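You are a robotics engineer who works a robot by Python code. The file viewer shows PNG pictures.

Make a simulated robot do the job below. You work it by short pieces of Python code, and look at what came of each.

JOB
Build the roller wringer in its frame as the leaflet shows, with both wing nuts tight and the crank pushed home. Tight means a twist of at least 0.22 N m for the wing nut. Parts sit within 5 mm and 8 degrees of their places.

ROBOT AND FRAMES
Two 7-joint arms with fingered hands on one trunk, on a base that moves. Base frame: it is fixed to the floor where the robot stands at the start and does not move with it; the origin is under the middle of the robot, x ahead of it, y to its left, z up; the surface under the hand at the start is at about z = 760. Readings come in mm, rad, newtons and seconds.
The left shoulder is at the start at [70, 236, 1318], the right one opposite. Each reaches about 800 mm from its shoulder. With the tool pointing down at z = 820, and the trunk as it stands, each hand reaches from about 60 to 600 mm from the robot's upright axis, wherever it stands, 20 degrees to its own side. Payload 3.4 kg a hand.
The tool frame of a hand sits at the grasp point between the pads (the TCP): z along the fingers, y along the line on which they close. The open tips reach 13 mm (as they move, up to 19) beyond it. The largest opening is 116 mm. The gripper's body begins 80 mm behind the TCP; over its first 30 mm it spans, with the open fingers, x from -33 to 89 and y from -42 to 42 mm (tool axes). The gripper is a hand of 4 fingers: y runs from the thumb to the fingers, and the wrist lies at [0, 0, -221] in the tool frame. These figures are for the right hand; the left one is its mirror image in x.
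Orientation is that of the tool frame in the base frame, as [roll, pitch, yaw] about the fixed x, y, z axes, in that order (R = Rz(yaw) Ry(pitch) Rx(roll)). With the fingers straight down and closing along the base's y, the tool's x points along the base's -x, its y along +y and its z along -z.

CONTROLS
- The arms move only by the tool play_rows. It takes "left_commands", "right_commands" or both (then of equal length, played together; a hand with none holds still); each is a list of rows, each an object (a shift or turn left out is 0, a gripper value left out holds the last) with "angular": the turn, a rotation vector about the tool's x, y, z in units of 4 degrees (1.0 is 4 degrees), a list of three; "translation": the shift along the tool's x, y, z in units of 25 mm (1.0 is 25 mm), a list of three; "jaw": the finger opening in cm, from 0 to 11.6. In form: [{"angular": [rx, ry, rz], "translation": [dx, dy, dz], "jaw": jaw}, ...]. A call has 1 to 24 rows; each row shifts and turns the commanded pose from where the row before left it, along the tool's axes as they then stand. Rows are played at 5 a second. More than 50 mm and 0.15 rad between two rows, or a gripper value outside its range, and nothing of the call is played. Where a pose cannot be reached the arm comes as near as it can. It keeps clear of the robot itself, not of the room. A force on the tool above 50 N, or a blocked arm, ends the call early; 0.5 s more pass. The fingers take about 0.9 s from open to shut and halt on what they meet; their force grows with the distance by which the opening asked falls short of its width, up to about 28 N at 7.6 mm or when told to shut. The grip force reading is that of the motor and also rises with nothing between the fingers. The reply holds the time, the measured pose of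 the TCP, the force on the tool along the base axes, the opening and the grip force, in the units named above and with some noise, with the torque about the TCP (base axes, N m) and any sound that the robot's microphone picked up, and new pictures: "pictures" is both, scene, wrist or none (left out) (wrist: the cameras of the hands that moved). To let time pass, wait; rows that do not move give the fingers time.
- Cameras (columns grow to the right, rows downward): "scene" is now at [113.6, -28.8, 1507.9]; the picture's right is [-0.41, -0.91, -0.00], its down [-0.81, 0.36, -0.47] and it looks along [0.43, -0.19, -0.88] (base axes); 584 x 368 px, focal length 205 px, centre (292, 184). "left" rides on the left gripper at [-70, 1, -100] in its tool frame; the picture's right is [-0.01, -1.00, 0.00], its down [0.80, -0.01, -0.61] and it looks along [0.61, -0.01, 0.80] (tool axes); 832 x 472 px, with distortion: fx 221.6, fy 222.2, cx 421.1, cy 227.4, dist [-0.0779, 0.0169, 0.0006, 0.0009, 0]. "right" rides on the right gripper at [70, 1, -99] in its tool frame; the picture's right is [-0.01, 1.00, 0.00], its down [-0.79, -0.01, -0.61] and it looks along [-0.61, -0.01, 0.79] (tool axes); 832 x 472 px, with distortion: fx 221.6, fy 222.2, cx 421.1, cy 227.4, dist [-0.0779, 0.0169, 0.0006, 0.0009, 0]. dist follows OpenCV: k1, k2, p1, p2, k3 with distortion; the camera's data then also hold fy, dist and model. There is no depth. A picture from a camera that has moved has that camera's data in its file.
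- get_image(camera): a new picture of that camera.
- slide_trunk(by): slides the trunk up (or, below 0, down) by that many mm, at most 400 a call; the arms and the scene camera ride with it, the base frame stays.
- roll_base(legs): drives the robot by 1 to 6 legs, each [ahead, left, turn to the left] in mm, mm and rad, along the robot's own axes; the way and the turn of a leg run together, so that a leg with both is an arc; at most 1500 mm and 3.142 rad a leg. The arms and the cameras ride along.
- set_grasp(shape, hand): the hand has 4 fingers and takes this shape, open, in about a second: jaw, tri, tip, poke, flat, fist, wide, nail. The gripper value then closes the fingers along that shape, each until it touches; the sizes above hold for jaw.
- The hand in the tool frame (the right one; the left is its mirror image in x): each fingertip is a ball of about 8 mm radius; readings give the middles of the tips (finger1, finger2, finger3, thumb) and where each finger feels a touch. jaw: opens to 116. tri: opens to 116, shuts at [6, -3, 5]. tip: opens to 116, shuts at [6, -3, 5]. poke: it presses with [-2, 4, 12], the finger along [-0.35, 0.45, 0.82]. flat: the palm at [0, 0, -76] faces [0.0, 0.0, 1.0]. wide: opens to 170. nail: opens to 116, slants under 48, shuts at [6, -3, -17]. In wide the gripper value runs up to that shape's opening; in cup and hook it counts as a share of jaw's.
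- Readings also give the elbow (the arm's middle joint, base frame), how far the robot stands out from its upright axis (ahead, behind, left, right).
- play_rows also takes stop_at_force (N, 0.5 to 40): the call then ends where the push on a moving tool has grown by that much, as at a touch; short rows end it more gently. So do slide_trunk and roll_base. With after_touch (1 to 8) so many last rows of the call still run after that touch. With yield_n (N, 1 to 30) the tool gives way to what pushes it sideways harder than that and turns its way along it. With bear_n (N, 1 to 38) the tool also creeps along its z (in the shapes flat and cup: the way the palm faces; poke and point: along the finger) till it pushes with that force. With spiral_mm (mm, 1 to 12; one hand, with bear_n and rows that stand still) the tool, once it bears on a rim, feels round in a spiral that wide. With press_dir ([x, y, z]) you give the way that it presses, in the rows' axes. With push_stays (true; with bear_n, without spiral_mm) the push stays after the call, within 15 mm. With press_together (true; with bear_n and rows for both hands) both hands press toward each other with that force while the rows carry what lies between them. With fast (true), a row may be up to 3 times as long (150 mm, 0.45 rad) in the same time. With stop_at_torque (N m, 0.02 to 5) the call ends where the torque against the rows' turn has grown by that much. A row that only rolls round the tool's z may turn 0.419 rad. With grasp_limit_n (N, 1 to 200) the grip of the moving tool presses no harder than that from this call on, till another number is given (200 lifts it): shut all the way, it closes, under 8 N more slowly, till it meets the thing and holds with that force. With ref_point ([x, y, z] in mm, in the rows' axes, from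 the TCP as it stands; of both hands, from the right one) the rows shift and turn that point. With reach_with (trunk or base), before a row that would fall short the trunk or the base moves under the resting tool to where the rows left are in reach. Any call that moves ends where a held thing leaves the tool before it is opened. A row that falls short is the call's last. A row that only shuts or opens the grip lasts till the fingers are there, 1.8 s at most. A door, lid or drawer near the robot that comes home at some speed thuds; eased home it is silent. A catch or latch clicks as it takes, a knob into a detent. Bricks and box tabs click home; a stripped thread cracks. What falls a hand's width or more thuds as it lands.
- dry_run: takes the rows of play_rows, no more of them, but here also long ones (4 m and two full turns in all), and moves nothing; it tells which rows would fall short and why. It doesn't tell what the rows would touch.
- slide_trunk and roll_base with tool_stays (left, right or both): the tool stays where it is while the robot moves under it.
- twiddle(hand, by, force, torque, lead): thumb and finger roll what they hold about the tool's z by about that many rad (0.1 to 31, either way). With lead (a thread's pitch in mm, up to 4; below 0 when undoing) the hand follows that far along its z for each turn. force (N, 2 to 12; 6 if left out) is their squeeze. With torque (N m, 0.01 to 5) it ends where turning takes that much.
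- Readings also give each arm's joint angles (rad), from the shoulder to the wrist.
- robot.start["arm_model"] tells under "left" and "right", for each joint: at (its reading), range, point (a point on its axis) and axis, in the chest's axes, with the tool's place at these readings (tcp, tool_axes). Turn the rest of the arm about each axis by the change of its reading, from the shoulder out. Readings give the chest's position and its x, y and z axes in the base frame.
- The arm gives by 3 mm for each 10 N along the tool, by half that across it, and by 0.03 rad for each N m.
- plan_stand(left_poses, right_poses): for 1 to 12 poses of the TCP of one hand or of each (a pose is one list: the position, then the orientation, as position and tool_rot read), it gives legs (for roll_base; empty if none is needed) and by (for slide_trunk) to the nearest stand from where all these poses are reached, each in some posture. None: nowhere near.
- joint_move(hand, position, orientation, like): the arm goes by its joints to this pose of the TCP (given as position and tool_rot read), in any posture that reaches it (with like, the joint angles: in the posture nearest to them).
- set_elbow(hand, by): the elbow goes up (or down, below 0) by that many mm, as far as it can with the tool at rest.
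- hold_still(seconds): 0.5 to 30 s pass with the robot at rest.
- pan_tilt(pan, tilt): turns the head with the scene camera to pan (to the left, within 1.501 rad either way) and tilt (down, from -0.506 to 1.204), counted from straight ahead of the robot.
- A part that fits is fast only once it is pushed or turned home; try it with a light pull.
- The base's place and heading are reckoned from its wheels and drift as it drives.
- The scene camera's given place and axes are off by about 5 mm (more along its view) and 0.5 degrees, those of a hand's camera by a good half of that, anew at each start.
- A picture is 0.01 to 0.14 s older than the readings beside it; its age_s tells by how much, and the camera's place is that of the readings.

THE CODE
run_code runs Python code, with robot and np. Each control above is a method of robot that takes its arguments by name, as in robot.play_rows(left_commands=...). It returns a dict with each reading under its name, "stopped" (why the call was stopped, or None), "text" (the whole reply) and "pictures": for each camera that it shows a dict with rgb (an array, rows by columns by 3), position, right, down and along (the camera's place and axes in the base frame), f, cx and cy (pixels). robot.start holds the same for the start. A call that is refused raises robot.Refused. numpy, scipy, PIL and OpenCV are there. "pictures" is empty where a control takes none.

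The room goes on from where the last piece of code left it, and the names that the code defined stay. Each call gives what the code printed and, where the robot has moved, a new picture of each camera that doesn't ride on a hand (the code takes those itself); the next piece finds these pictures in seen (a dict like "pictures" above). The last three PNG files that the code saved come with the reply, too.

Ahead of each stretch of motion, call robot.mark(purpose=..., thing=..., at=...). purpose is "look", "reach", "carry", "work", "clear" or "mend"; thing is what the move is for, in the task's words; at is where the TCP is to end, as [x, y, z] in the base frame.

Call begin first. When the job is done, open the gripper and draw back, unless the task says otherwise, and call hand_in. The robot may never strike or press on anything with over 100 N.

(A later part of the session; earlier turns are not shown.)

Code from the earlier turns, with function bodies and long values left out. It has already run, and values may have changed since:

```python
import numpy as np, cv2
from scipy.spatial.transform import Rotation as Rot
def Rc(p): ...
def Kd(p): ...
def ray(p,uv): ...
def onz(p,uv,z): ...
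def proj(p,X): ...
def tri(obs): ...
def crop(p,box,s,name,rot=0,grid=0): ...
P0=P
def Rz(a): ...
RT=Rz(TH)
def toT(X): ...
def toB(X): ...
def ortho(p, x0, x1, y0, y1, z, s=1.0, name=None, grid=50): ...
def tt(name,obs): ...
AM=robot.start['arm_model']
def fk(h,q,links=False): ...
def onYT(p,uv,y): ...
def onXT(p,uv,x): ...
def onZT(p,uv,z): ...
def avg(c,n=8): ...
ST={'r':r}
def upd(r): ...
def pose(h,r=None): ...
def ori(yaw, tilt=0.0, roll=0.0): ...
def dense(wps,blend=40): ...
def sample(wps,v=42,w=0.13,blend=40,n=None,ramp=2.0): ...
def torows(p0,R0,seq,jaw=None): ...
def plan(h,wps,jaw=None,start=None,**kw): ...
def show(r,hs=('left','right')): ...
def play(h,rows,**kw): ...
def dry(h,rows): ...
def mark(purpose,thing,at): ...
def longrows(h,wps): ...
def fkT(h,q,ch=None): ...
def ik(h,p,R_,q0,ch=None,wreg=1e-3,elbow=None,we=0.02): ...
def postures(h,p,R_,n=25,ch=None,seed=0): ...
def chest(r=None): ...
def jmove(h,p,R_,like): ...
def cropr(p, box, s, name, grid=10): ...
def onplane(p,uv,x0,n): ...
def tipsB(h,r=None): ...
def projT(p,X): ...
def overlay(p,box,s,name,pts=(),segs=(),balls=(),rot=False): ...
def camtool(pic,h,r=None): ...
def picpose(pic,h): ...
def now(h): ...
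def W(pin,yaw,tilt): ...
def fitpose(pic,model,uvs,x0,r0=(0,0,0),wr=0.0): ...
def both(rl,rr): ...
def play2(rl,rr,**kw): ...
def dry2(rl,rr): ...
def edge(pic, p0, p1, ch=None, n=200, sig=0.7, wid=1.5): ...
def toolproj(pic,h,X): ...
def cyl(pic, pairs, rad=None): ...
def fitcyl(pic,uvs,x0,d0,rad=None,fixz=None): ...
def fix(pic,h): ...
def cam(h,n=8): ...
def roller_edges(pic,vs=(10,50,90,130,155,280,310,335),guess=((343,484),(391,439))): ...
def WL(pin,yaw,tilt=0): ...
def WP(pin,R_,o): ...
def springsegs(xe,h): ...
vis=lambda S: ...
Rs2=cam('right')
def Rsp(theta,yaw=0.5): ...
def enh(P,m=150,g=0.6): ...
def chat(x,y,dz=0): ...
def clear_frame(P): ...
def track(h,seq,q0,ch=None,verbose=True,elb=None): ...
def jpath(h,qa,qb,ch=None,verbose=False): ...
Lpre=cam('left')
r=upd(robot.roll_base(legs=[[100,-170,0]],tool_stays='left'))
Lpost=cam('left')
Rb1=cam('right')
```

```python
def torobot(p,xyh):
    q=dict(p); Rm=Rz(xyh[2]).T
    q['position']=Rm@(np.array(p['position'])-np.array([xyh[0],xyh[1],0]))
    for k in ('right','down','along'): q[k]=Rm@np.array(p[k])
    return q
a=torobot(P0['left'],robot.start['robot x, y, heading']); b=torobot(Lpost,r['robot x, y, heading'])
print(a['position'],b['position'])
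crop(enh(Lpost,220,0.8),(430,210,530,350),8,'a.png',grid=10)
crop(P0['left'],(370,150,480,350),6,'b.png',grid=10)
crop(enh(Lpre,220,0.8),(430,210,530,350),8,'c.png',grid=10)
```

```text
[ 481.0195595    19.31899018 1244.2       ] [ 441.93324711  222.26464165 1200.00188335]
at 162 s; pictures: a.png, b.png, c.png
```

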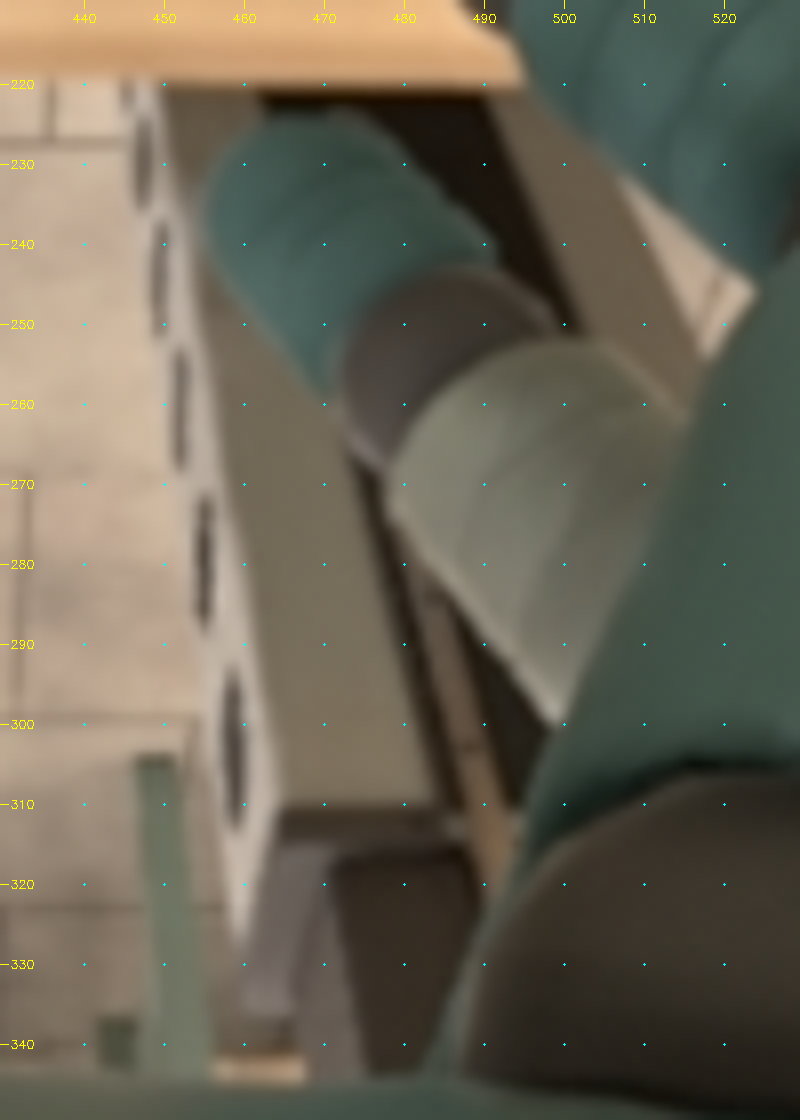

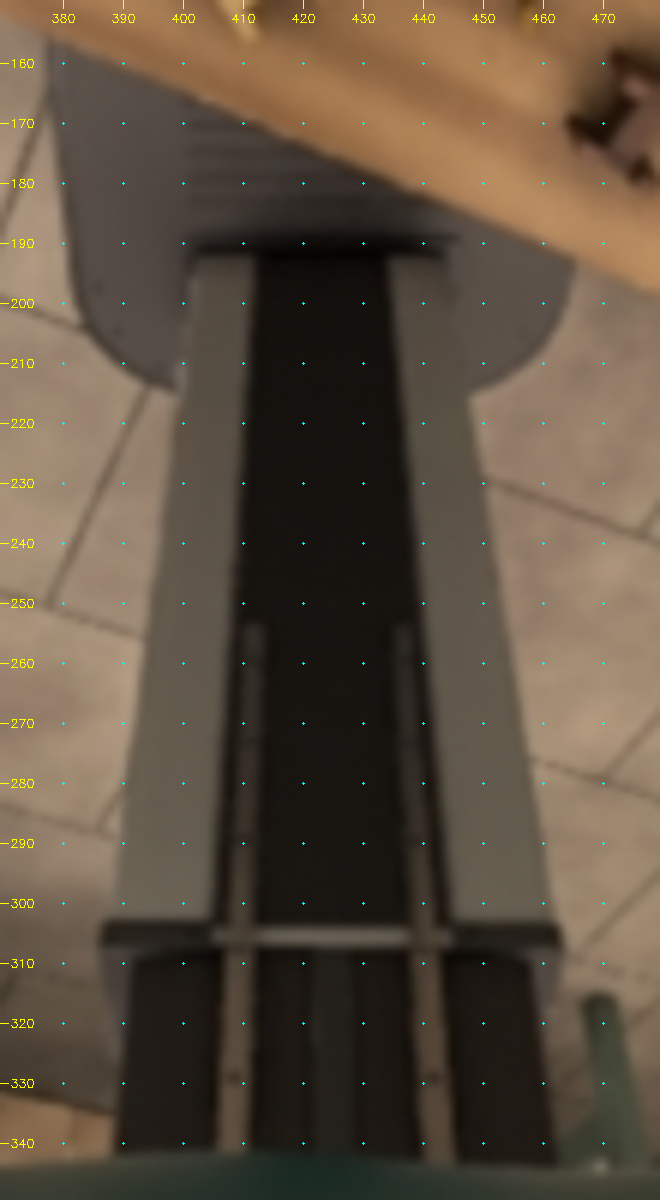

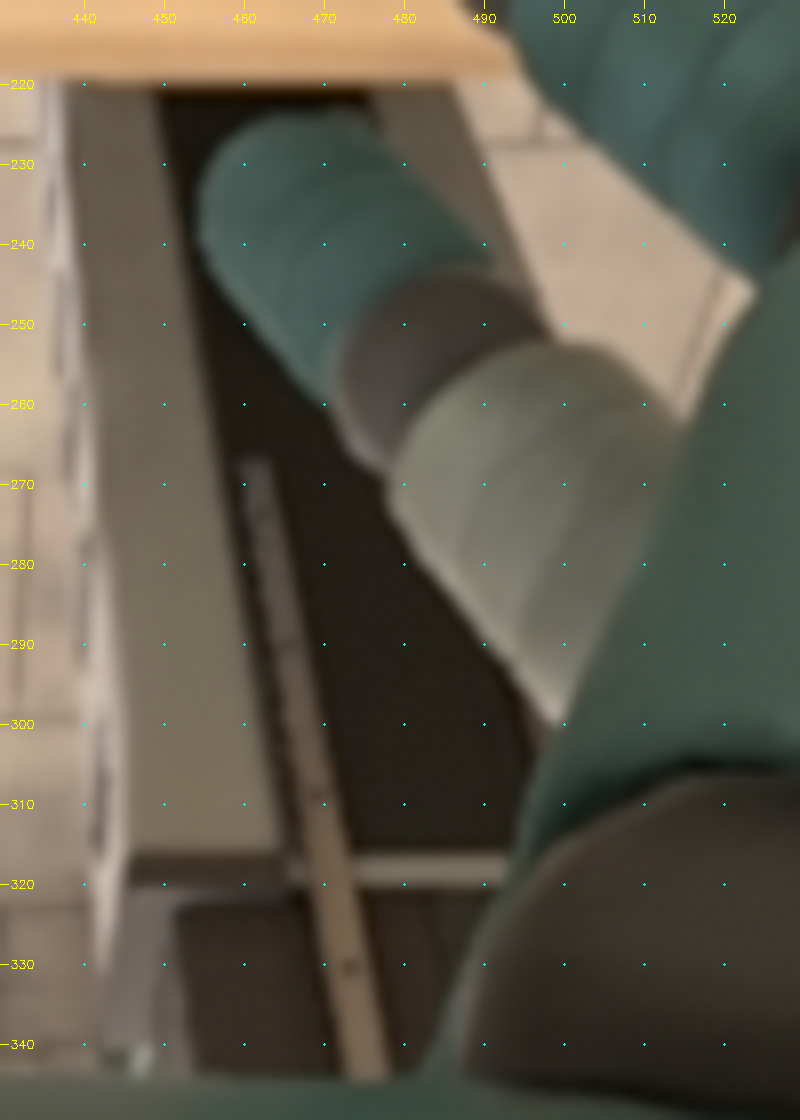

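```python
c_=torobot(Lpre,[142.3,122.7,-0.412])
print(tri([(a,(386.5,303.3)),(b,(464,310.5)),(c_,(445,316))]))
Xc=tri([(a,(386.5,303.3)),(b,(464,310.5))])[0]
for uv in [(402,191.5),(443,191.5)]:
    v=ray(a,uv); t=(Xc[0]-a['position'][0])/v[0]; print('col foot',a['position']+t*v)
zb=(a['position']+t*v)[2]
for uv in [(377.5,158),(383,200),(396,213),(452,213),(465,196)]:
    v=ray(a,uv); t=(zb-a['position'][2])/v[2]; print('base',(a['position']+t*v).round())
def poselist(p,R_): return [float(v) for v in toB(p)]+[float(v) for v in Rot.from_matrix(RT@R_).as_euler('xyz')]
print(robot.plan_stand(right_poses=[poselist(np.array([590,-483,778.]),ori(1.5)),poselist(np.array([503.5,76.7,1040.]),ori(-89.5))])['text'])
print(robot.plan_stand(right_poses=[poselist(np.array([750,170,770.]),ori(0))])['text'])
print(robot.plan_stand(left_poses=[poselist(np.array([750,170,770.]),ori(0))])['text'])
print(robot.plan_stand(left_poses=[poselist(np.array([650,133,775.]),ori(90))])['text'])
```

```text
(array([-45.89068309, 109.12288263, 893.21813056]), [array([ 0.1, -0.2]), array([ 0.2, -0.4]), array([-0.3,  0.6])])
col foot [-46.54390182 110.36285765 257.09882117]
col foot [-46.54390182 -94.9128601  254.12361889]
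base [124. 216. 254.]
base [-98. 211. 254.]
base [-177.  148.  254.]
base [-175. -152.  254.]
base [ -71. -209.  254.]
legs: [[-75.0, -225.0, 0.0], [0.0, 0.0, 0.524]]
by: -200.0
legs: [[0.0, 75.0, 0.0], [0.0, 0.0, 1.047]]
by: -200.0
legs: [[0.0, 75.0, 0.0], [0.0, 0.0, -1.047]]
by: -200.0
legs: [[0.0, 75.0, 0.0], [0.0, 0.0, -0.524]]
by: -300.0
at 162 s; pictures: scene
```

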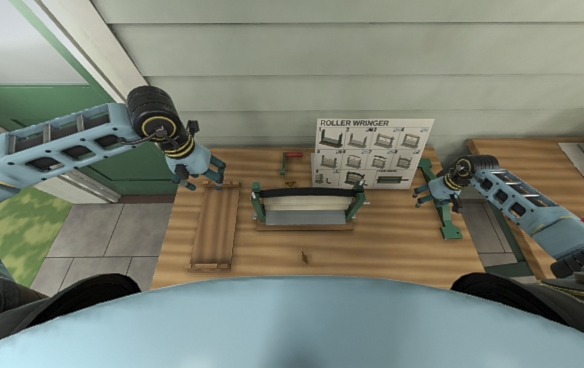

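```python
def ps(left=None,right=None):
    kw={}
    if left: kw['left_poses']=[poselist(np.array(p,float),R_) for p,R_ in left]
    if right: kw['right_poses']=[poselist(np.array(p,float),R_) for p,R_ in right]
    t=robot.plan_stand(**kw)['text'].replace('\n',' ; '); return t
for X in (700,740,780,820,900):
    print(X,ps(left=[((X,360,900),ori(0))],right=[((X,-112,900),ori(0))]))
for X in (700,740,780,820):
    print('right side',X,ps(left=[((X,150,900),ori(0))],right=[((X,-320,900),ori(0))]))
```

```text
700 legs: [] ; by: -200.0
740 legs: None ; by: None
780 legs: None ; by: None
820 legs: None ; by: None
900 legs: None ; by: None
right side 700 legs: [[0.0, -300.0, 0.0]] ; by: -200.0
right side 740 legs: None ; by: None
right side 780 legs: None ; by: None
right side 820 legs: None ; by: None
at 162 s; pictures: scene
```

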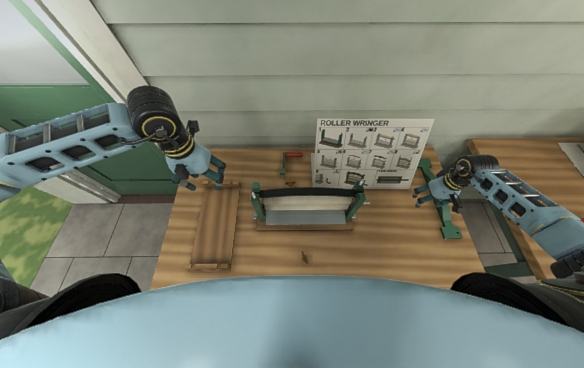

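```python
def chst(x,y,hd,dz=0): return (np.array([x+2,y,1368+dz]),Rz(np.radians(hd)))
ch=chst(100,-95,20)
qR=np.array(r['right_joint angles']); qL=np.array(r['left_joint angles'])
def rep(h,p,R_,q,ch,name=''):
    q2,e=ik(h,np.array(p,float),R_,q,ch,wreg=1e-2); pp,RR,pts=fkT(h,q2,ch); lo,hi=np.array(AM[h]['range']).T
    print(name,q2.round(2),'err',round(e,1),'elbow',pts[3].round(),'margin',np.minimum(q2-lo,hi-q2).min().round(2)); return q2
q=rep('right',(517,-357,885),ori(1.5),qR,ch,'stay')
q=rep('right',(590,-483,778),ori(1.5),q,ch,'pick')
q=rep('right',(560,-460,900),ori(-20),q,ch,'lift')
q=rep('right',(500,-330,1080),ori(-80),q,ch,'mid')
q=rep('right',(503,-100,1080),ori(-89.5),q,ch,'mid')
q=rep('right',(503.5,76.7,1060),ori(-89.5),q,ch,'hover')
q=rep('right',(503.5,76.7,1008),ori(-89.5),q,ch,'place')
q=rep('left',(480,350,1101),ori(0),qL,ch,'Lstay')
q=rep('left',(338,81,900),ori(20),q,ch,'Lnut')
q=rep('left',(338,81,775),ori(20),q,ch,'Lnut')
q=rep('left',(481,241,1035),ori(20),q,ch,'Lstud')
def leg(dx,dy,th):
    M=np.array([[np.sin(th)/th,-(1-np.cos(th))/th],[(1-np.cos(th))/th,np.sin(th)/th]]) if abs(th)>1e-6 else np.eye(2)
    a=np.linalg.solve(M,[dx,dy]); return [float(a[0]),float(a[1]),float(th)]
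print(leg(-8,-219,np.radians(20)))
```

```text
stay [-0.09  1.35 -0.66  1.9  -2.11  0.97  2.46] err 0.0 elbow [ 350. -534. 1290.] margin 0.54
pick [ 0.13  0.95 -0.65  0.95 -1.89  0.87  1.64] err 0.0 elbow [ 361. -477. 1201.] margin 0.91
lift [-0.03  1.52 -0.74  1.65 -1.72  0.81  2.43] err 0.0 elbow [ 357. -541. 1334.] margin 0.57
mid [-0.32  2.57 -0.55  2.32 -0.45  0.34  3.  ] err 33.6 elbow [ 388. -412. 1571.] margin 0.0
mid [-0.99  2.57  0.72  2.14  1.77 -0.91  1.62] err 0.0 elbow [ 490. -345. 1483.] margin 0.0
hover [-1.15  2.57  0.93  2.06  1.68 -0.75  1.7 ] err 105.1 elbow [ 504. -336. 1452.] margin 0.0
place [-1.15  2.57  0.81  2.08  1.59 -0.62  1.73] err 127.1 elbow [ 504. -338. 1449.] margin 0.0
Lstay [ 1.33  0.95 -1.39  1.59 -1.71  1.56 -1.29] err 0.0 elbow [ 180.  406. 1329.] margin 0.45
Lnut [ 0.73  0.63 -1.58  2.   -2.41  1.41 -0.13] err 0.0 elbow [ 185.  335. 1190.] margin 0.45
Lnut [ 0.59  0.47 -1.66  1.53 -2.52  1.11 -0.22] err 0.0 elbow [ 184.  292. 1153.] margin 0.35
Lstud [ 1.06  0.76 -1.26  1.71 -1.94  1.56 -0.67] err 0.0 elbow [ 208.  376. 1269.] margin 0.44
[-46.14131386354173, -215.37550042660953, 0.3490658503988659]
at 162 s; pictures: none, as the robot has not moved
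```

```python
hd=r['robot x, y, heading'][2]+np.radians(23.9)
d=Rz(hd).T@np.array([-7,-219,0])
lg=leg(d[0],d[1],np.radians(15)); print(lg)
mark('reach','bridge',[590,-483,778])
r=upd(robot.roll_base(legs=[lg],tool_stays='both')); show(r)
print(r['robot x, y, heading'],toT(np.r_[r['robot x, y, heading'][:2],0]))
Lpost=cam('left'); Rb2=cam('right'); S=avg('scene')
crop(Rb2,(0,0,832,472),2,'a.png',grid=50)
crop(Lpost,(380,40,700,260),4,'b.png',grid=20)
print(now('left')[0],now('right')[0])
```

```text
[-36.52301344669068, -216.68231251477076, 0.2617993877991494]
t 165.7 stopped: stopped in leg 1: the robot was blocked (the scanner: something stands in the base's way); the commanded pose is now the measured one
left pos [ 480.7  350.5 1101.5] z [ 0.005 -0.005 -1.   ] y [-0.007  1.    -0.005] F [ 1.2 -0.3 -0.2] M [-0.01 -0.03 -0.01] open 48.7 grip 0.1
  tips [[-19.1, 32.1, 5.1], [19.3, 32.7, 4.9], [19.3, -31.2, 4.0], [-17.9, -32.5, 3.9]] q [1.251, 1.192, -1.381, 2.176, -1.731, 1.541, -0.635] elbow [ 270.  578. 1335.]
right pos [ 517.1 -355.6  885.9] z [ 0.001 -0.003 -1.   ] y [-0.032  0.999 -0.003] F [-0.   0.3  0. ] M [-0.03  0.02 -0.06] open 54.0 grip 0.1
  tips [[18.6, 34.7, 4.8], [-18.6, 34.4, 3.7], [-18.3, -34.6, 4.0], [17.8, -35.1, 5.2]] q [0.19, 1.119, -0.607, 1.436, -2.004, 1.152, 1.726] elbow [ 243. -379. 1239.]
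  | trunk travel left (down, up): [-875.0, 65.0]
  | stops so far: 2
  | stopped in leg 1: the robot was blocked (the scanner: something stands in the base's way); the commanded pose is now the measured one
[130.8, 41.6, -0.37] [102.7061026   91.05304217   0.        ]
[ 481.16556448  349.91612591 1100.43214649] [ 516.74524615 -354.96041489  885.67711635]
at 166 s; pictures: scene, a.png, b.png
```

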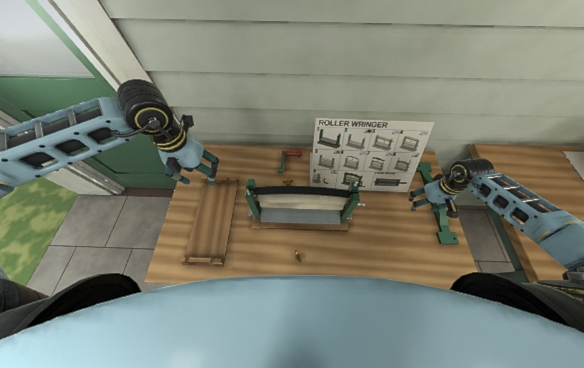

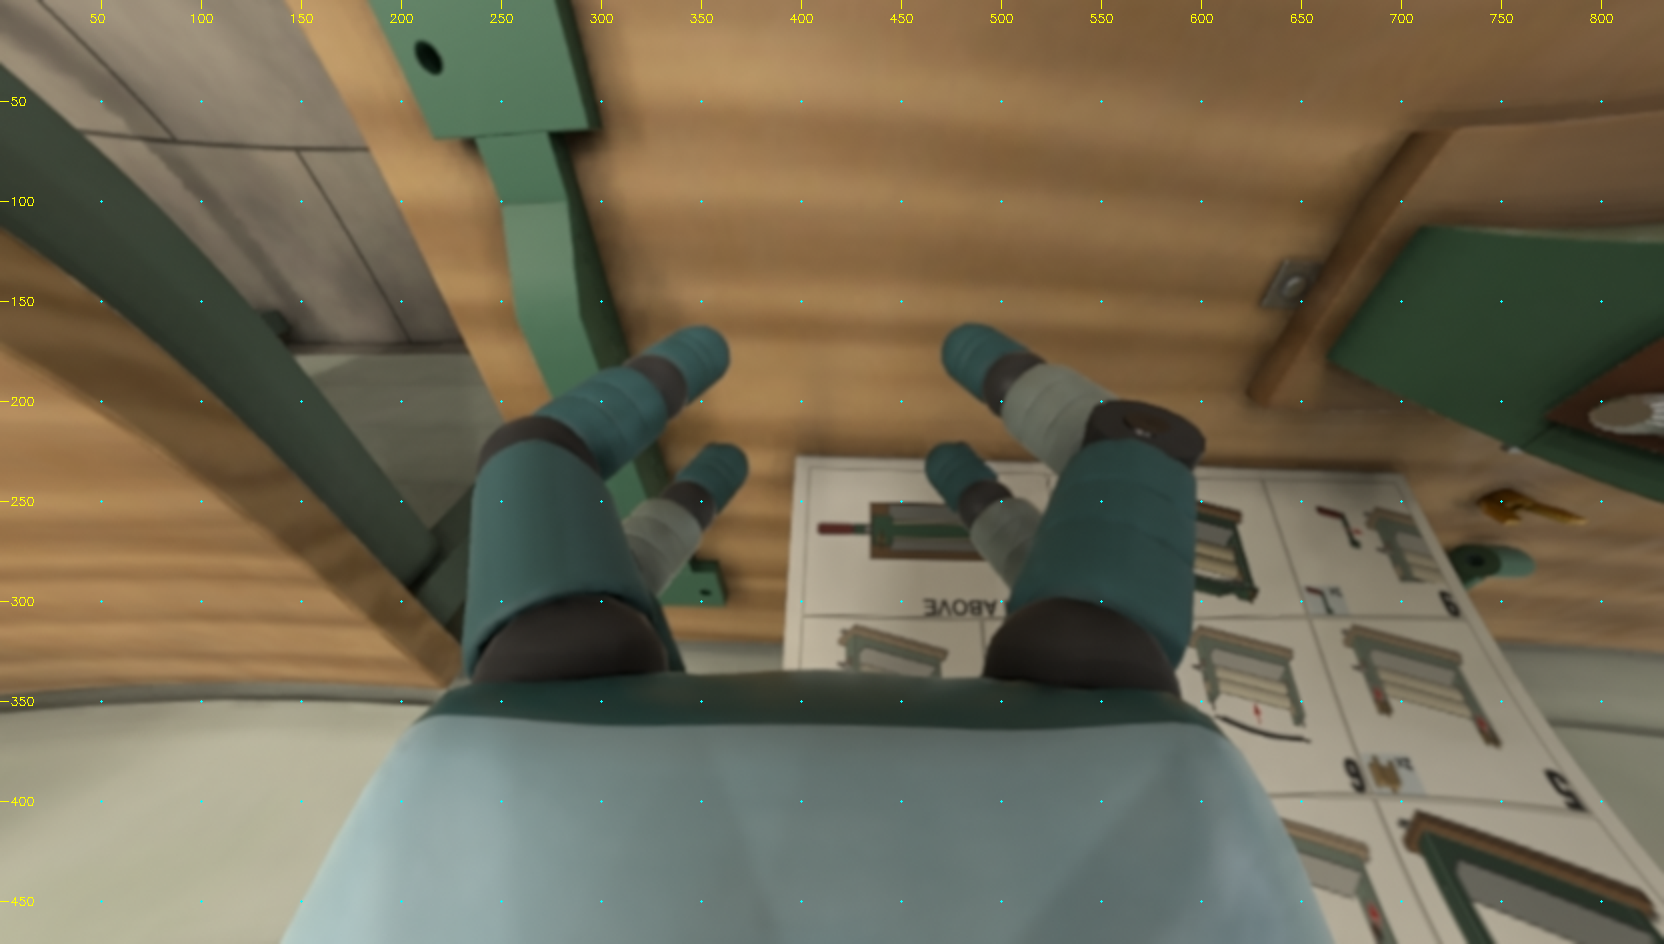

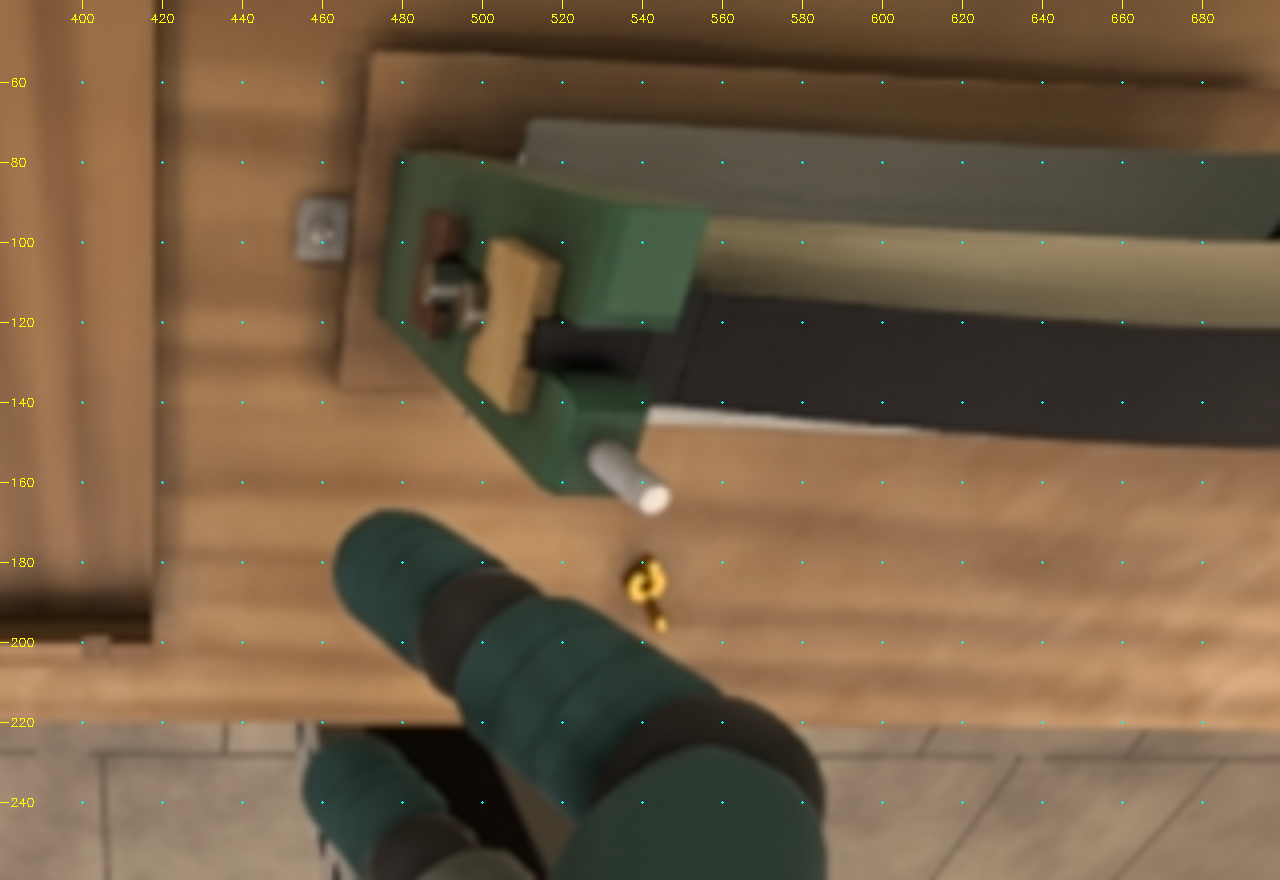

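```python
import time
def basenow():
    x=ST['r']['robot x, y, heading']; p=toT(np.r_[x[:2],0]); return p[0],p[1],np.degrees(x[2])+23.9
print(basenow())
def probe(a,l,t,rad=535):
    bx,by,bh=basenow(); Rb_=Rz(np.radians(bh)); c=np.array([bx,by,0])+Rb_@np.array([a,l,0.]); Rn=Rz(np.radians(bh+t))
    out={}
    for h,sg in (('left',1),('right',-1)):
        sh=c+Rn@np.array([70,236*sg,1368.])
        ps_=[]
        for az in (-15,30,95):
            dv=Rn@np.array([np.cos(np.radians(az)),sg*np.sin(np.radians(az)),0])
            ps_.append((sh+rad*dv+np.array([0,0,-221-60]),ori(bh+t)))
        out[h]=ps_
    return ps(**out)
for a,l,t in [(0,0,0),(0,-75,0),(0,-150,0),(0,-225,0),(75,0,0),(75,75,0),(75,150,0),(75,-150,0),(0,0,30),(0,75,30),(0,150,30),(0,-150,30),(0,0,60),(0,75,60),(0,0,-30),(-75,-150,30),(0,0,90)]:
    t0=time.time(); print((a,l,t),probe(a,l,t),round(time.time()-t0,1))
```

```text
(np.float64(102.70610260049017), np.float64(91.05304217113004), np.float64(2.7005615801595404))
(0, 0, 0) legs: [] ; by: -100.0 0.2
(0, -75, 0) legs: None ; by: None 0.2
(0, -150, 0) legs: None ; by: None 0.2
(0, -225, 0) legs: None ; by: None 0.2
(75, 0, 0) legs: None ; by: None 0.4
(75, 75, 0) legs: None ; by: None 0.2
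(75, 150, 0) legs: None ; by: None 0.4
(75, -150, 0) legs: None ; by: None 0.2
(0, 0, 30) legs: None ; by: None 0.2
(0, 75, 30) legs: [[0.0, 75.0, 0.0], [0.0, 0.0, 0.524]] ; by: -100.0 0.2
(0, 150, 30) legs: [[0.0, 150.0, 0.0], [0.0, 0.0, 0.524]] ; by: -100.0 0.2
(0, -150, 30) legs: None ; by: None 0.2
(0, 0, 60) legs: None ; by: None 0.2
(0, 75, 60) legs: [[0.0, 75.0, 0.0], [0.0, 0.0, 1.047]] ; by: -100.0 0.2
(0, 0, -30) legs: None ; by: None 0.2
(-75, -150, 30) legs: [[-75.0, -150.0, 0.0], [0.0, 0.0, 0.524]] ; by: -100.0 0.2
(0, 0, 90) legs: [[0.0, 75.0, 0.0], [0.0, 0.0, 1.571]] ; by: -100.0 0.2
at 166 s; pictures: scene
```

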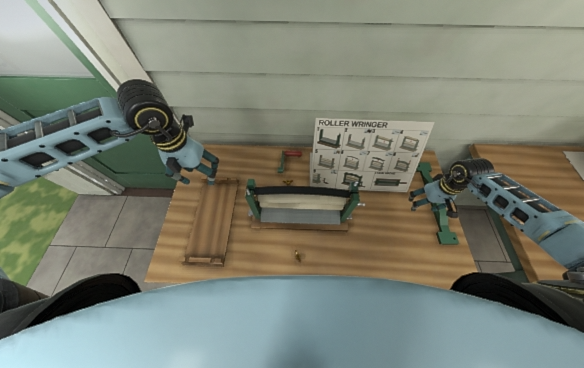

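```python
bx,by,bh=basenow()
d=Rz(np.radians(bh)).T@np.array([-10,-155,0]); print(d)
r=upd(robot.roll_base(legs=[[float(d[0]),float(d[1]),0]],tool_stays='left')); show(r)
print(basenow())
Lpost=cam('left'); Rb3=cam('right'); S=avg('scene')
crop(Rb3,(0,0,832,472),2,'a.png',grid=50)
crop(Lpost,(380,40,700,260),4,'b.png',grid=20)
print(now('left')[0],now('right')[0])
```

```text
[ -17.29191153 -154.35669663    0.        ]
t 170.1 stopped: stopped in leg 1: the robot was blocked (the scanner: something stands in the base's way); the commanded pose is now the measured one
left pos [ 479.4  347.8 1101.3] z [ 0.005 -0.005 -1.   ] y [-0.007  1.    -0.005] F [0.1 0.4 0.2] M [-0.01 -0.01 -0.01] open 48.7 grip 0.1
  tips [[-19.1, 32.1, 5.1], [19.3, 32.7, 4.9], [19.3, -31.2, 4.0], [-17.9, -32.5, 3.9]] q [1.246, 1.21, -1.375, 2.166, -1.728, 1.538, -0.663] elbow [ 268.  570. 1338.]
right pos [ 515.5 -367.5  885.1] z [ 0.001 -0.005 -1.   ] y [-0.032  0.999 -0.005] F [ 0.4 -0.5  0.1] M [-0.01  0.03  0.01] open 54.0 grip 0.1
  tips [[18.6, 34.7, 4.8], [-18.6, 34.4, 3.7], [-18.3, -34.6, 4.0], [17.8, -35.1, 5.2]] q [0.192, 1.115, -0.609, 1.433, -2.004, 1.154, 1.724] elbow [ 240. -391. 1242.]
  | trunk travel left (down, up): [-875.0, 65.0]
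  | stops so far: 3
  | stopped in leg 1: the robot was blocked (the scanner: something stands in the base's way); the commanded pose is now the measured one
(np.float64(101.48813036828514), np.float64(79.24556387804911), np.float64(2.643265800646457))
[ 479.28435495  346.73075926 1101.1525709 ] [ 513.62485092 -366.25500772  886.57365537]
at 170 s; pictures: scene, a.png, b.png
```

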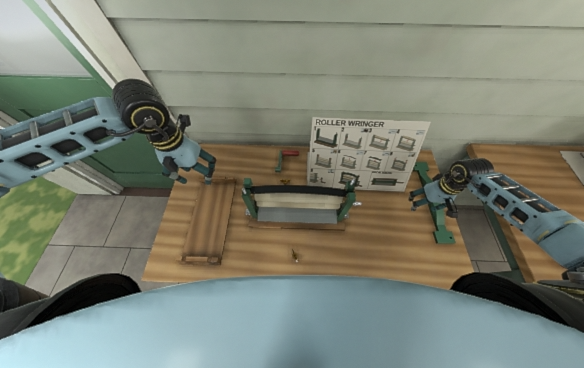

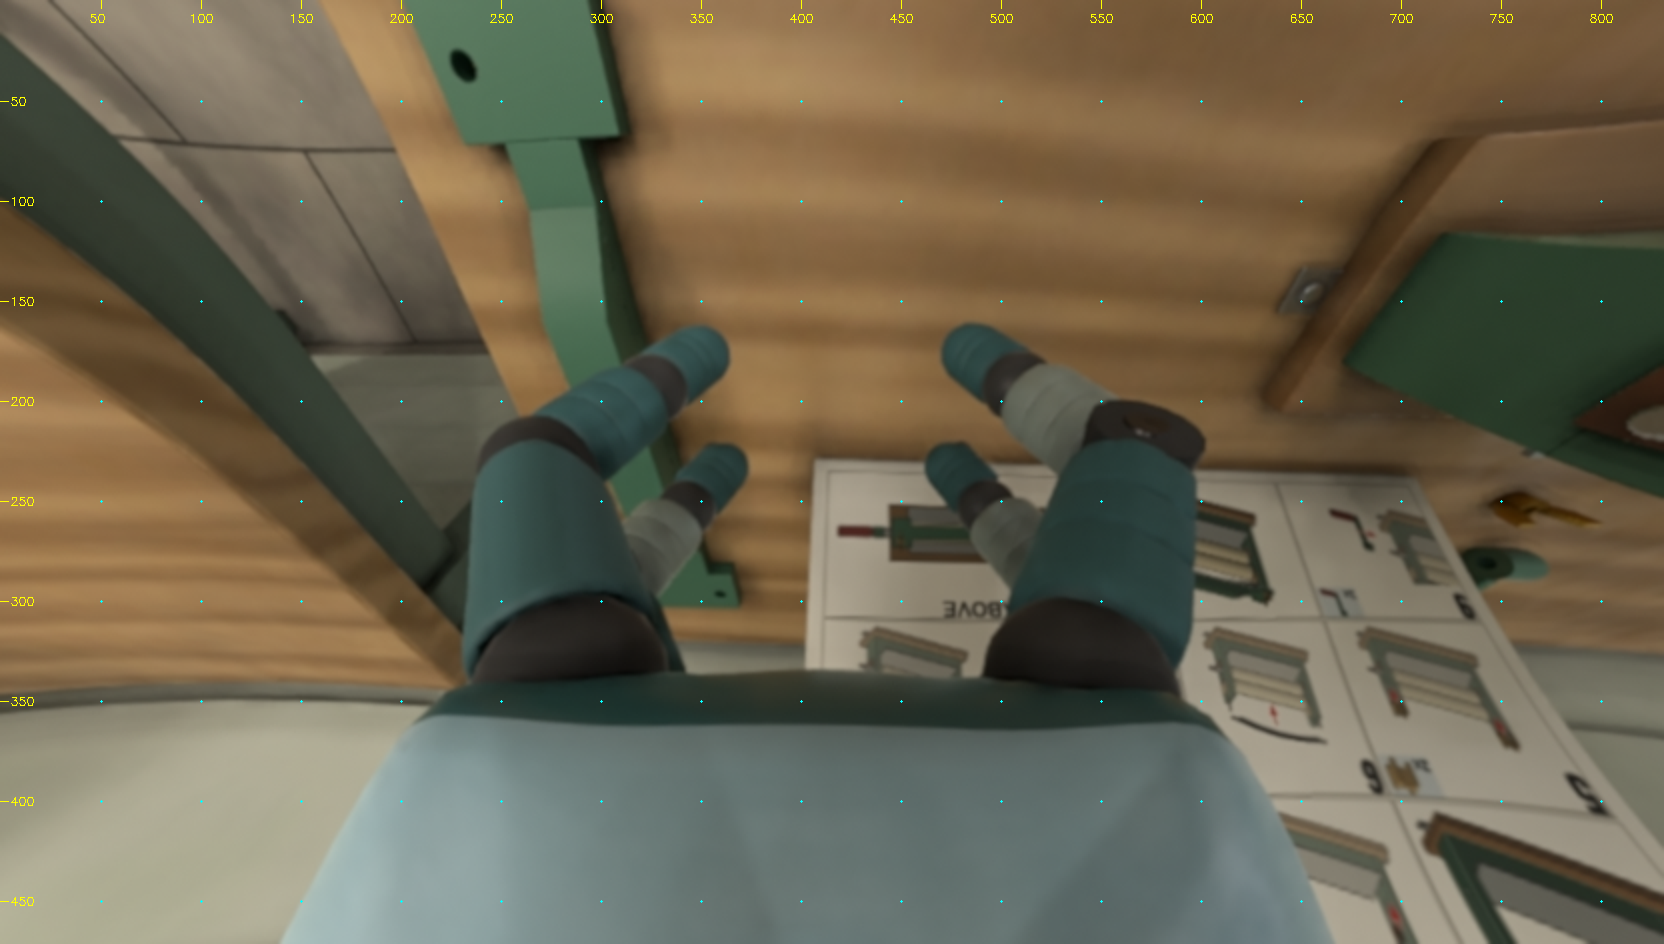

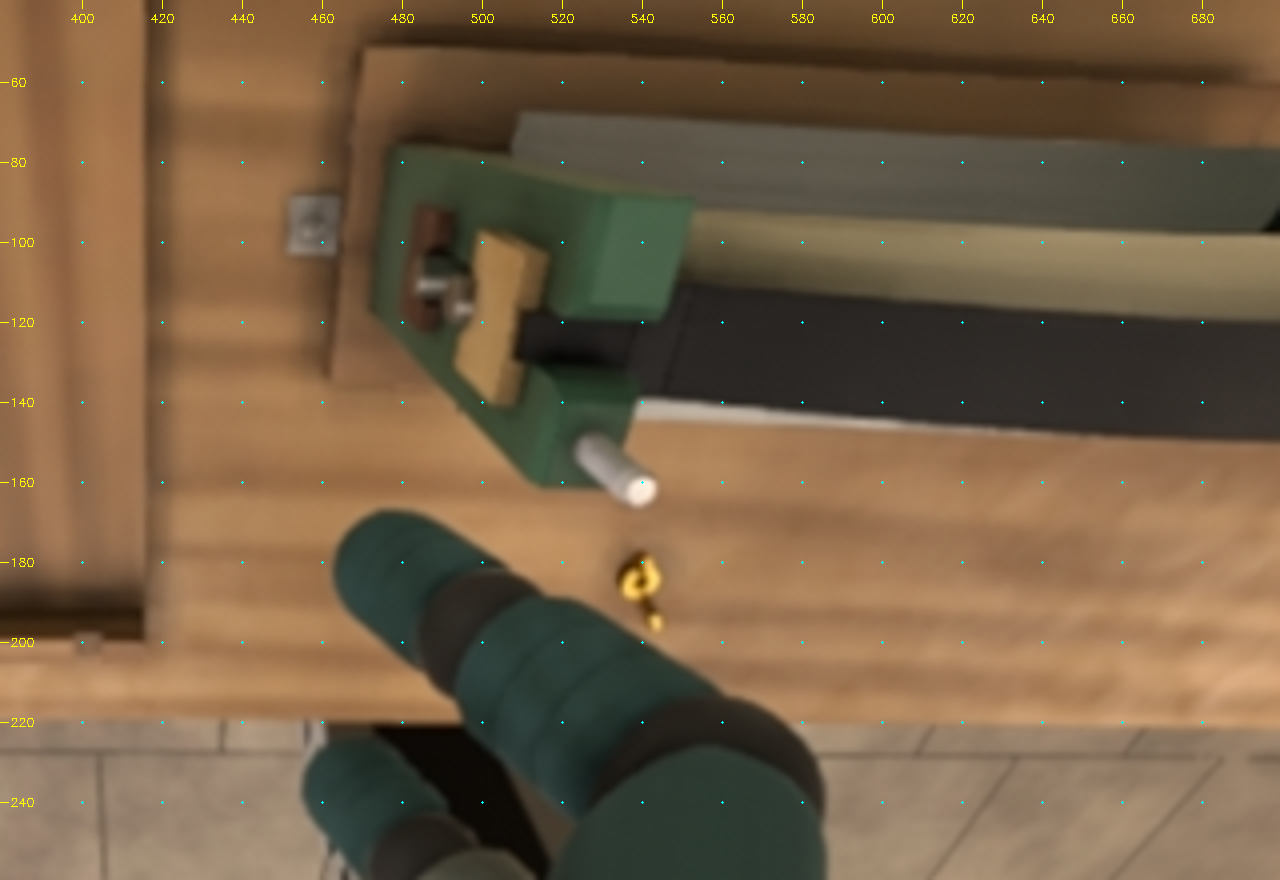

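```python
import re
bx,by,bh=basenow(); print(bx,by,bh)
for t in (0,30,60):
    print('turn',t)
    for a in (150,75,0,-75):
        line=''
        for l in (375,300,225,150,75,0,-75,-150,-225,-300,-375):
            s=probe(a,l,t)
            if 'None' in s: ch_='  .  '
            else:
                lg=eval(s.split(' ; ')[0].split(': ')[1]); pos=[x for x in lg if x[2]==0]; tr=[x[2] for x in lg if x[2]!=0]
                aa,ll=(pos[0][0],pos[0][1]) if pos else (0,0); tt_=round(np.degrees(tr[0])) if tr else 0
                ch_='  Y  ' if (aa,ll,tt_)==(a,l,t) else '  o  '
            line+=ch_
        print(f'{a:5d}',line)
print('      '+''.join(f'{int(by+l):5d}' for l in (375,300,225,150,75,0,-75,-150,-225,-300,-375)))
```

```text
101.48813036828514 79.24556387804911 2.643265800646457
turn 0
  150   .    .    .    .    .    .    .    .    .    .    .  
   75   .    .    .    .    .    .    .    .    .    .    .  
    0   .    .    Y    Y    Y    Y    .    .    Y    Y    .  
  -75   .    Y    o    o    o    o    Y    Y    o    o    Y  
turn 30
  150   .    .    .    .    .    .    .    .    .    .    .  
   75   .    .    .    .    .    .    .    .    .    .    .  
    0   .    .    Y    Y    Y    .    .    .    Y    Y    .  
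  -75   .    Y    Y    Y    Y    Y    Y    Y    Y    Y    Y  
turn 60
  150   .    .    .    .    .    .    .    .    .    .    .  
   75   .    .    .    .    .    .    .    .    .    .    .  
    0   .    .    Y    Y    Y    .    .    .    Y    Y    .  
  -75   .    Y    Y    Y    Y    Y    Y    Y    Y    Y    Y  
        454  379  304  229  154   79    4  -70 -145 -220 -295
at 170 s; pictures: scene
```

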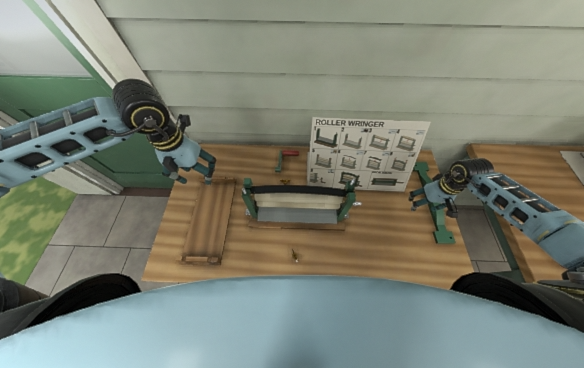

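```python
def legs_to(pts):
    x,y,h=basenow(); out=[]
    for X,Y,H in pts:
        d=Rz(np.radians(h)).T@np.array([X-x,Y-y,0]); out.append(leg(d[0],d[1],np.radians(H-h))); x,y,h=X,Y,H
    return out
lg=legs_to([(52,10,9),(80,-120,20)]); print(lg)
r=upd(robot.roll_base(legs=lg,tool_stays='both')); show(r)
print(basenow())
Lpost=cam('left'); Rb3=cam('right'); S=avg('scene')
crop(Rb3,(0,0,832,472),2,'a.png',grid=50)
crop(Lpost,(380,40,700,260),4,'b.png',grid=20)
print(now('left')[0],now('right')[0])
```

```text
[[-56.285468110305686, -63.901520928973426, 0.11094594145284492], [-5.449632174584573, -133.0741117136194, 0.19198621771937624]]
t 175.5 stopped: None
left pos [ 479.2  349.4 1100. ] z [ 0.007 -0.003 -1.   ] y [-0.002  1.    -0.003] F [ 0.3 -0.1  0.2] M [ 0.02 -0.    0.02] open 48.7 grip 0.2
  tips [[-19.1, 32.1, 5.1], [19.3, 32.7, 4.9], [19.3, -31.2, 4.0], [-17.9, -32.5, 3.9]] q [1.316, 0.915, -1.351, 1.461, -1.724, 1.56, -1.384] elbow [ 173.  377. 1329.]
right pos [ 513.6 -364.1  885.5] z [-0.001 -0.004 -1.   ] y [-0.03   1.    -0.004] F [-0.1  0.4  0.1] M [ 0.02 -0.04 -0.01] open 54.0 grip 0.0
  tips [[18.6, 34.7, 4.8], [-18.6, 34.4, 3.7], [-18.3, -34.6, 4.0], [17.8, -35.1, 5.2]] q [-0.061, 1.241, -0.6, 1.862, -2.147, 1.086, 2.417] elbow [ 325. -551. 1264.]
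  | trunk travel left (down, up): [-875.0, 65.0]
  | stops so far: 3
(np.float64(75.57764407081085), np.float64(-116.89807405045572), np.float64(19.545520757005743))
[ 480.43874012  349.69697283 1099.2677957 ] [ 512.34424187 -364.90203812  888.03511065]
at 176 s; pictures: scene, a.png, b.png
```

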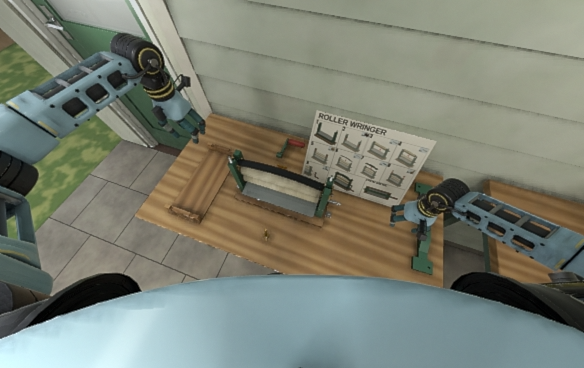

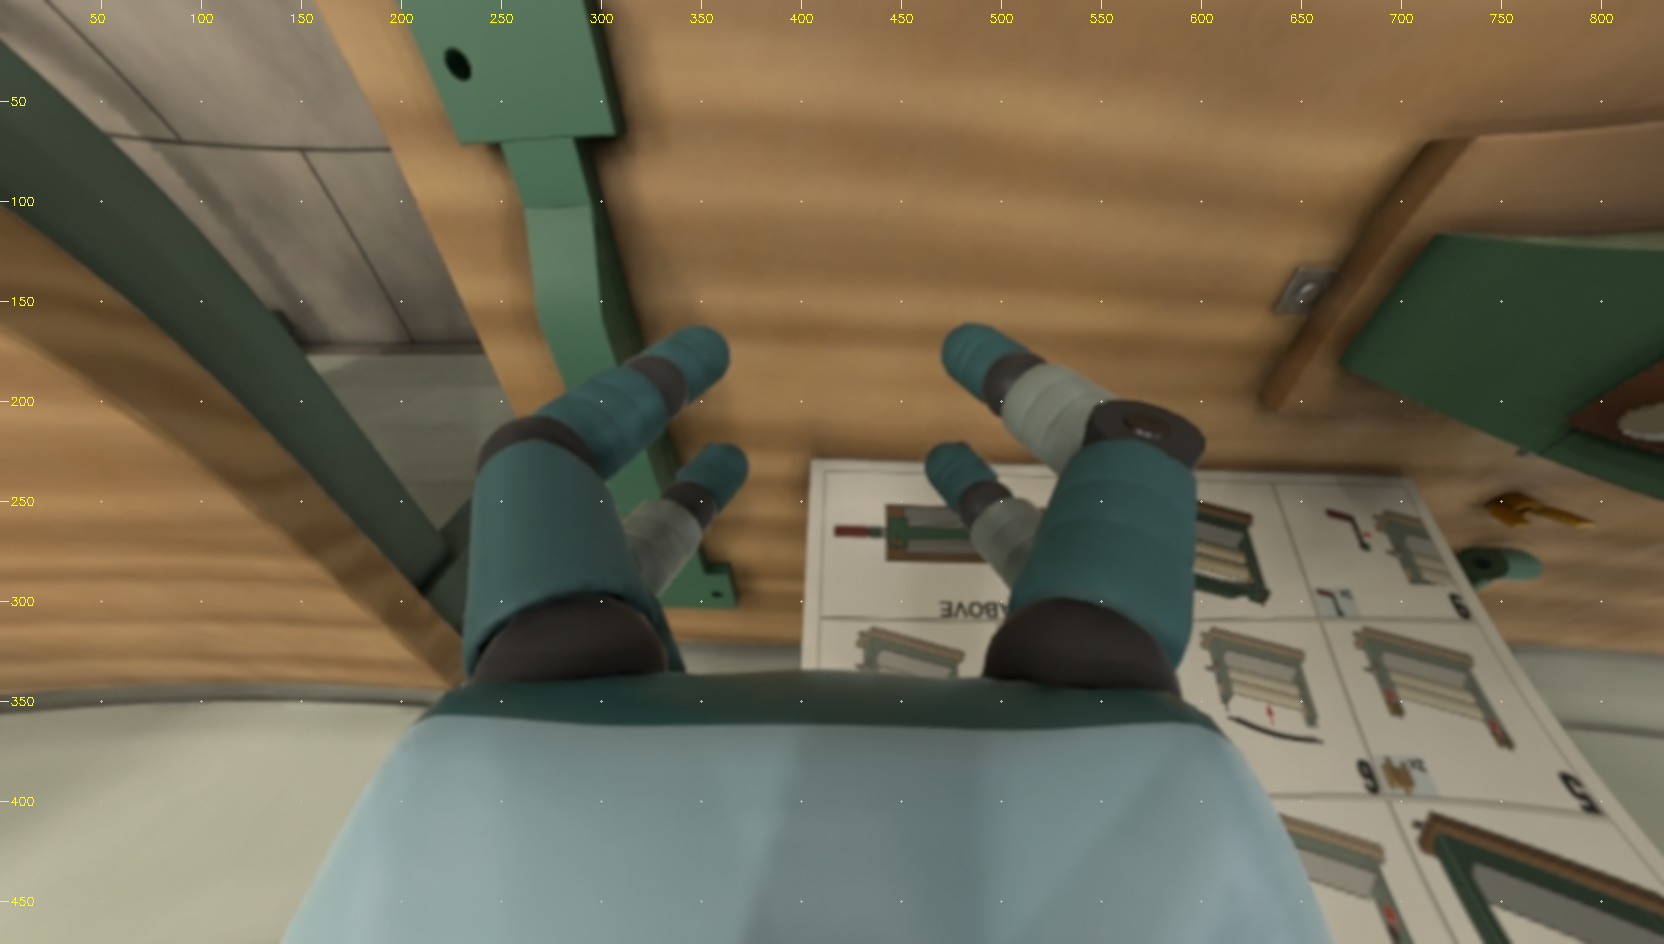

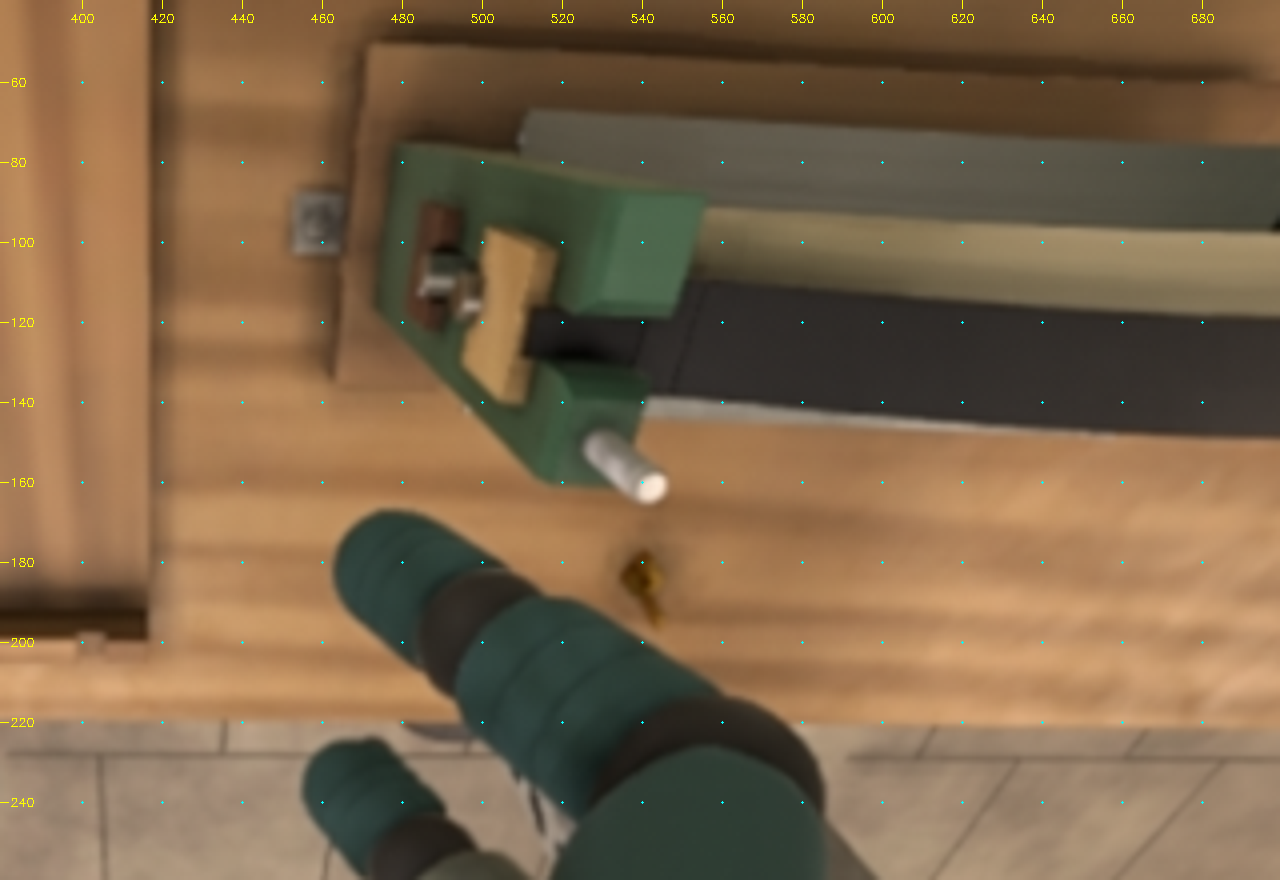

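```python
print('L stud now',onZT(Lpost,(542,161.3),1018.5),'before',onZT(Lpre,(542,163),1018.5))
crop(Rb3,(190,0,350,180),6,'a.png',grid=10)
crop(Rb3,(300,230,400,320),8,'b.png',grid=10)
crop(S,(400,170,450,285),8,'c.png',grid=10)
for z in (772,):
    print('near hole',onZT(Rb3,(228.3,31.3),z),'far hole',onZT(Rb3,(357.7,296.3),z))
    print('bar',[onZT(Rb3,uv,z).round(1) for uv in [(250,70.5),(286.5,68),(262,103),(295,101.5)]])
for z in (790,792,794):
    print(z,[onZT(Rb3,uv,z).round(1) for uv in [(268.5,158),(301,160)]])
```

```text
L stud now [ 484.80013555  243.98172687 1018.5       ] before [ 481.70614975  241.88973951 1018.5       ]
near hole [ 423.000597   -513.36242707  772.        ] far hole [ 751.60077406 -462.24451794  772.        ]
bar [array([ 448.2, -507. ,  772. ]), array([ 447.3, -475.2,  772. ]), array([ 472.8, -506. ,  772. ]), array([ 472.3, -475.2,  772. ])]
790 [array([ 516.7, -505.9,  790. ]), array([ 518.9, -474.9,  790. ])]
792 [array([ 516. , -504.4,  792. ]), array([ 518.1, -473.7,  792. ])]
794 [array([ 515.2, -503. ,  794. ]), array([ 517.4, -472.6,  794. ])]
at 176 s; pictures: a.png, b.png, c.png
```

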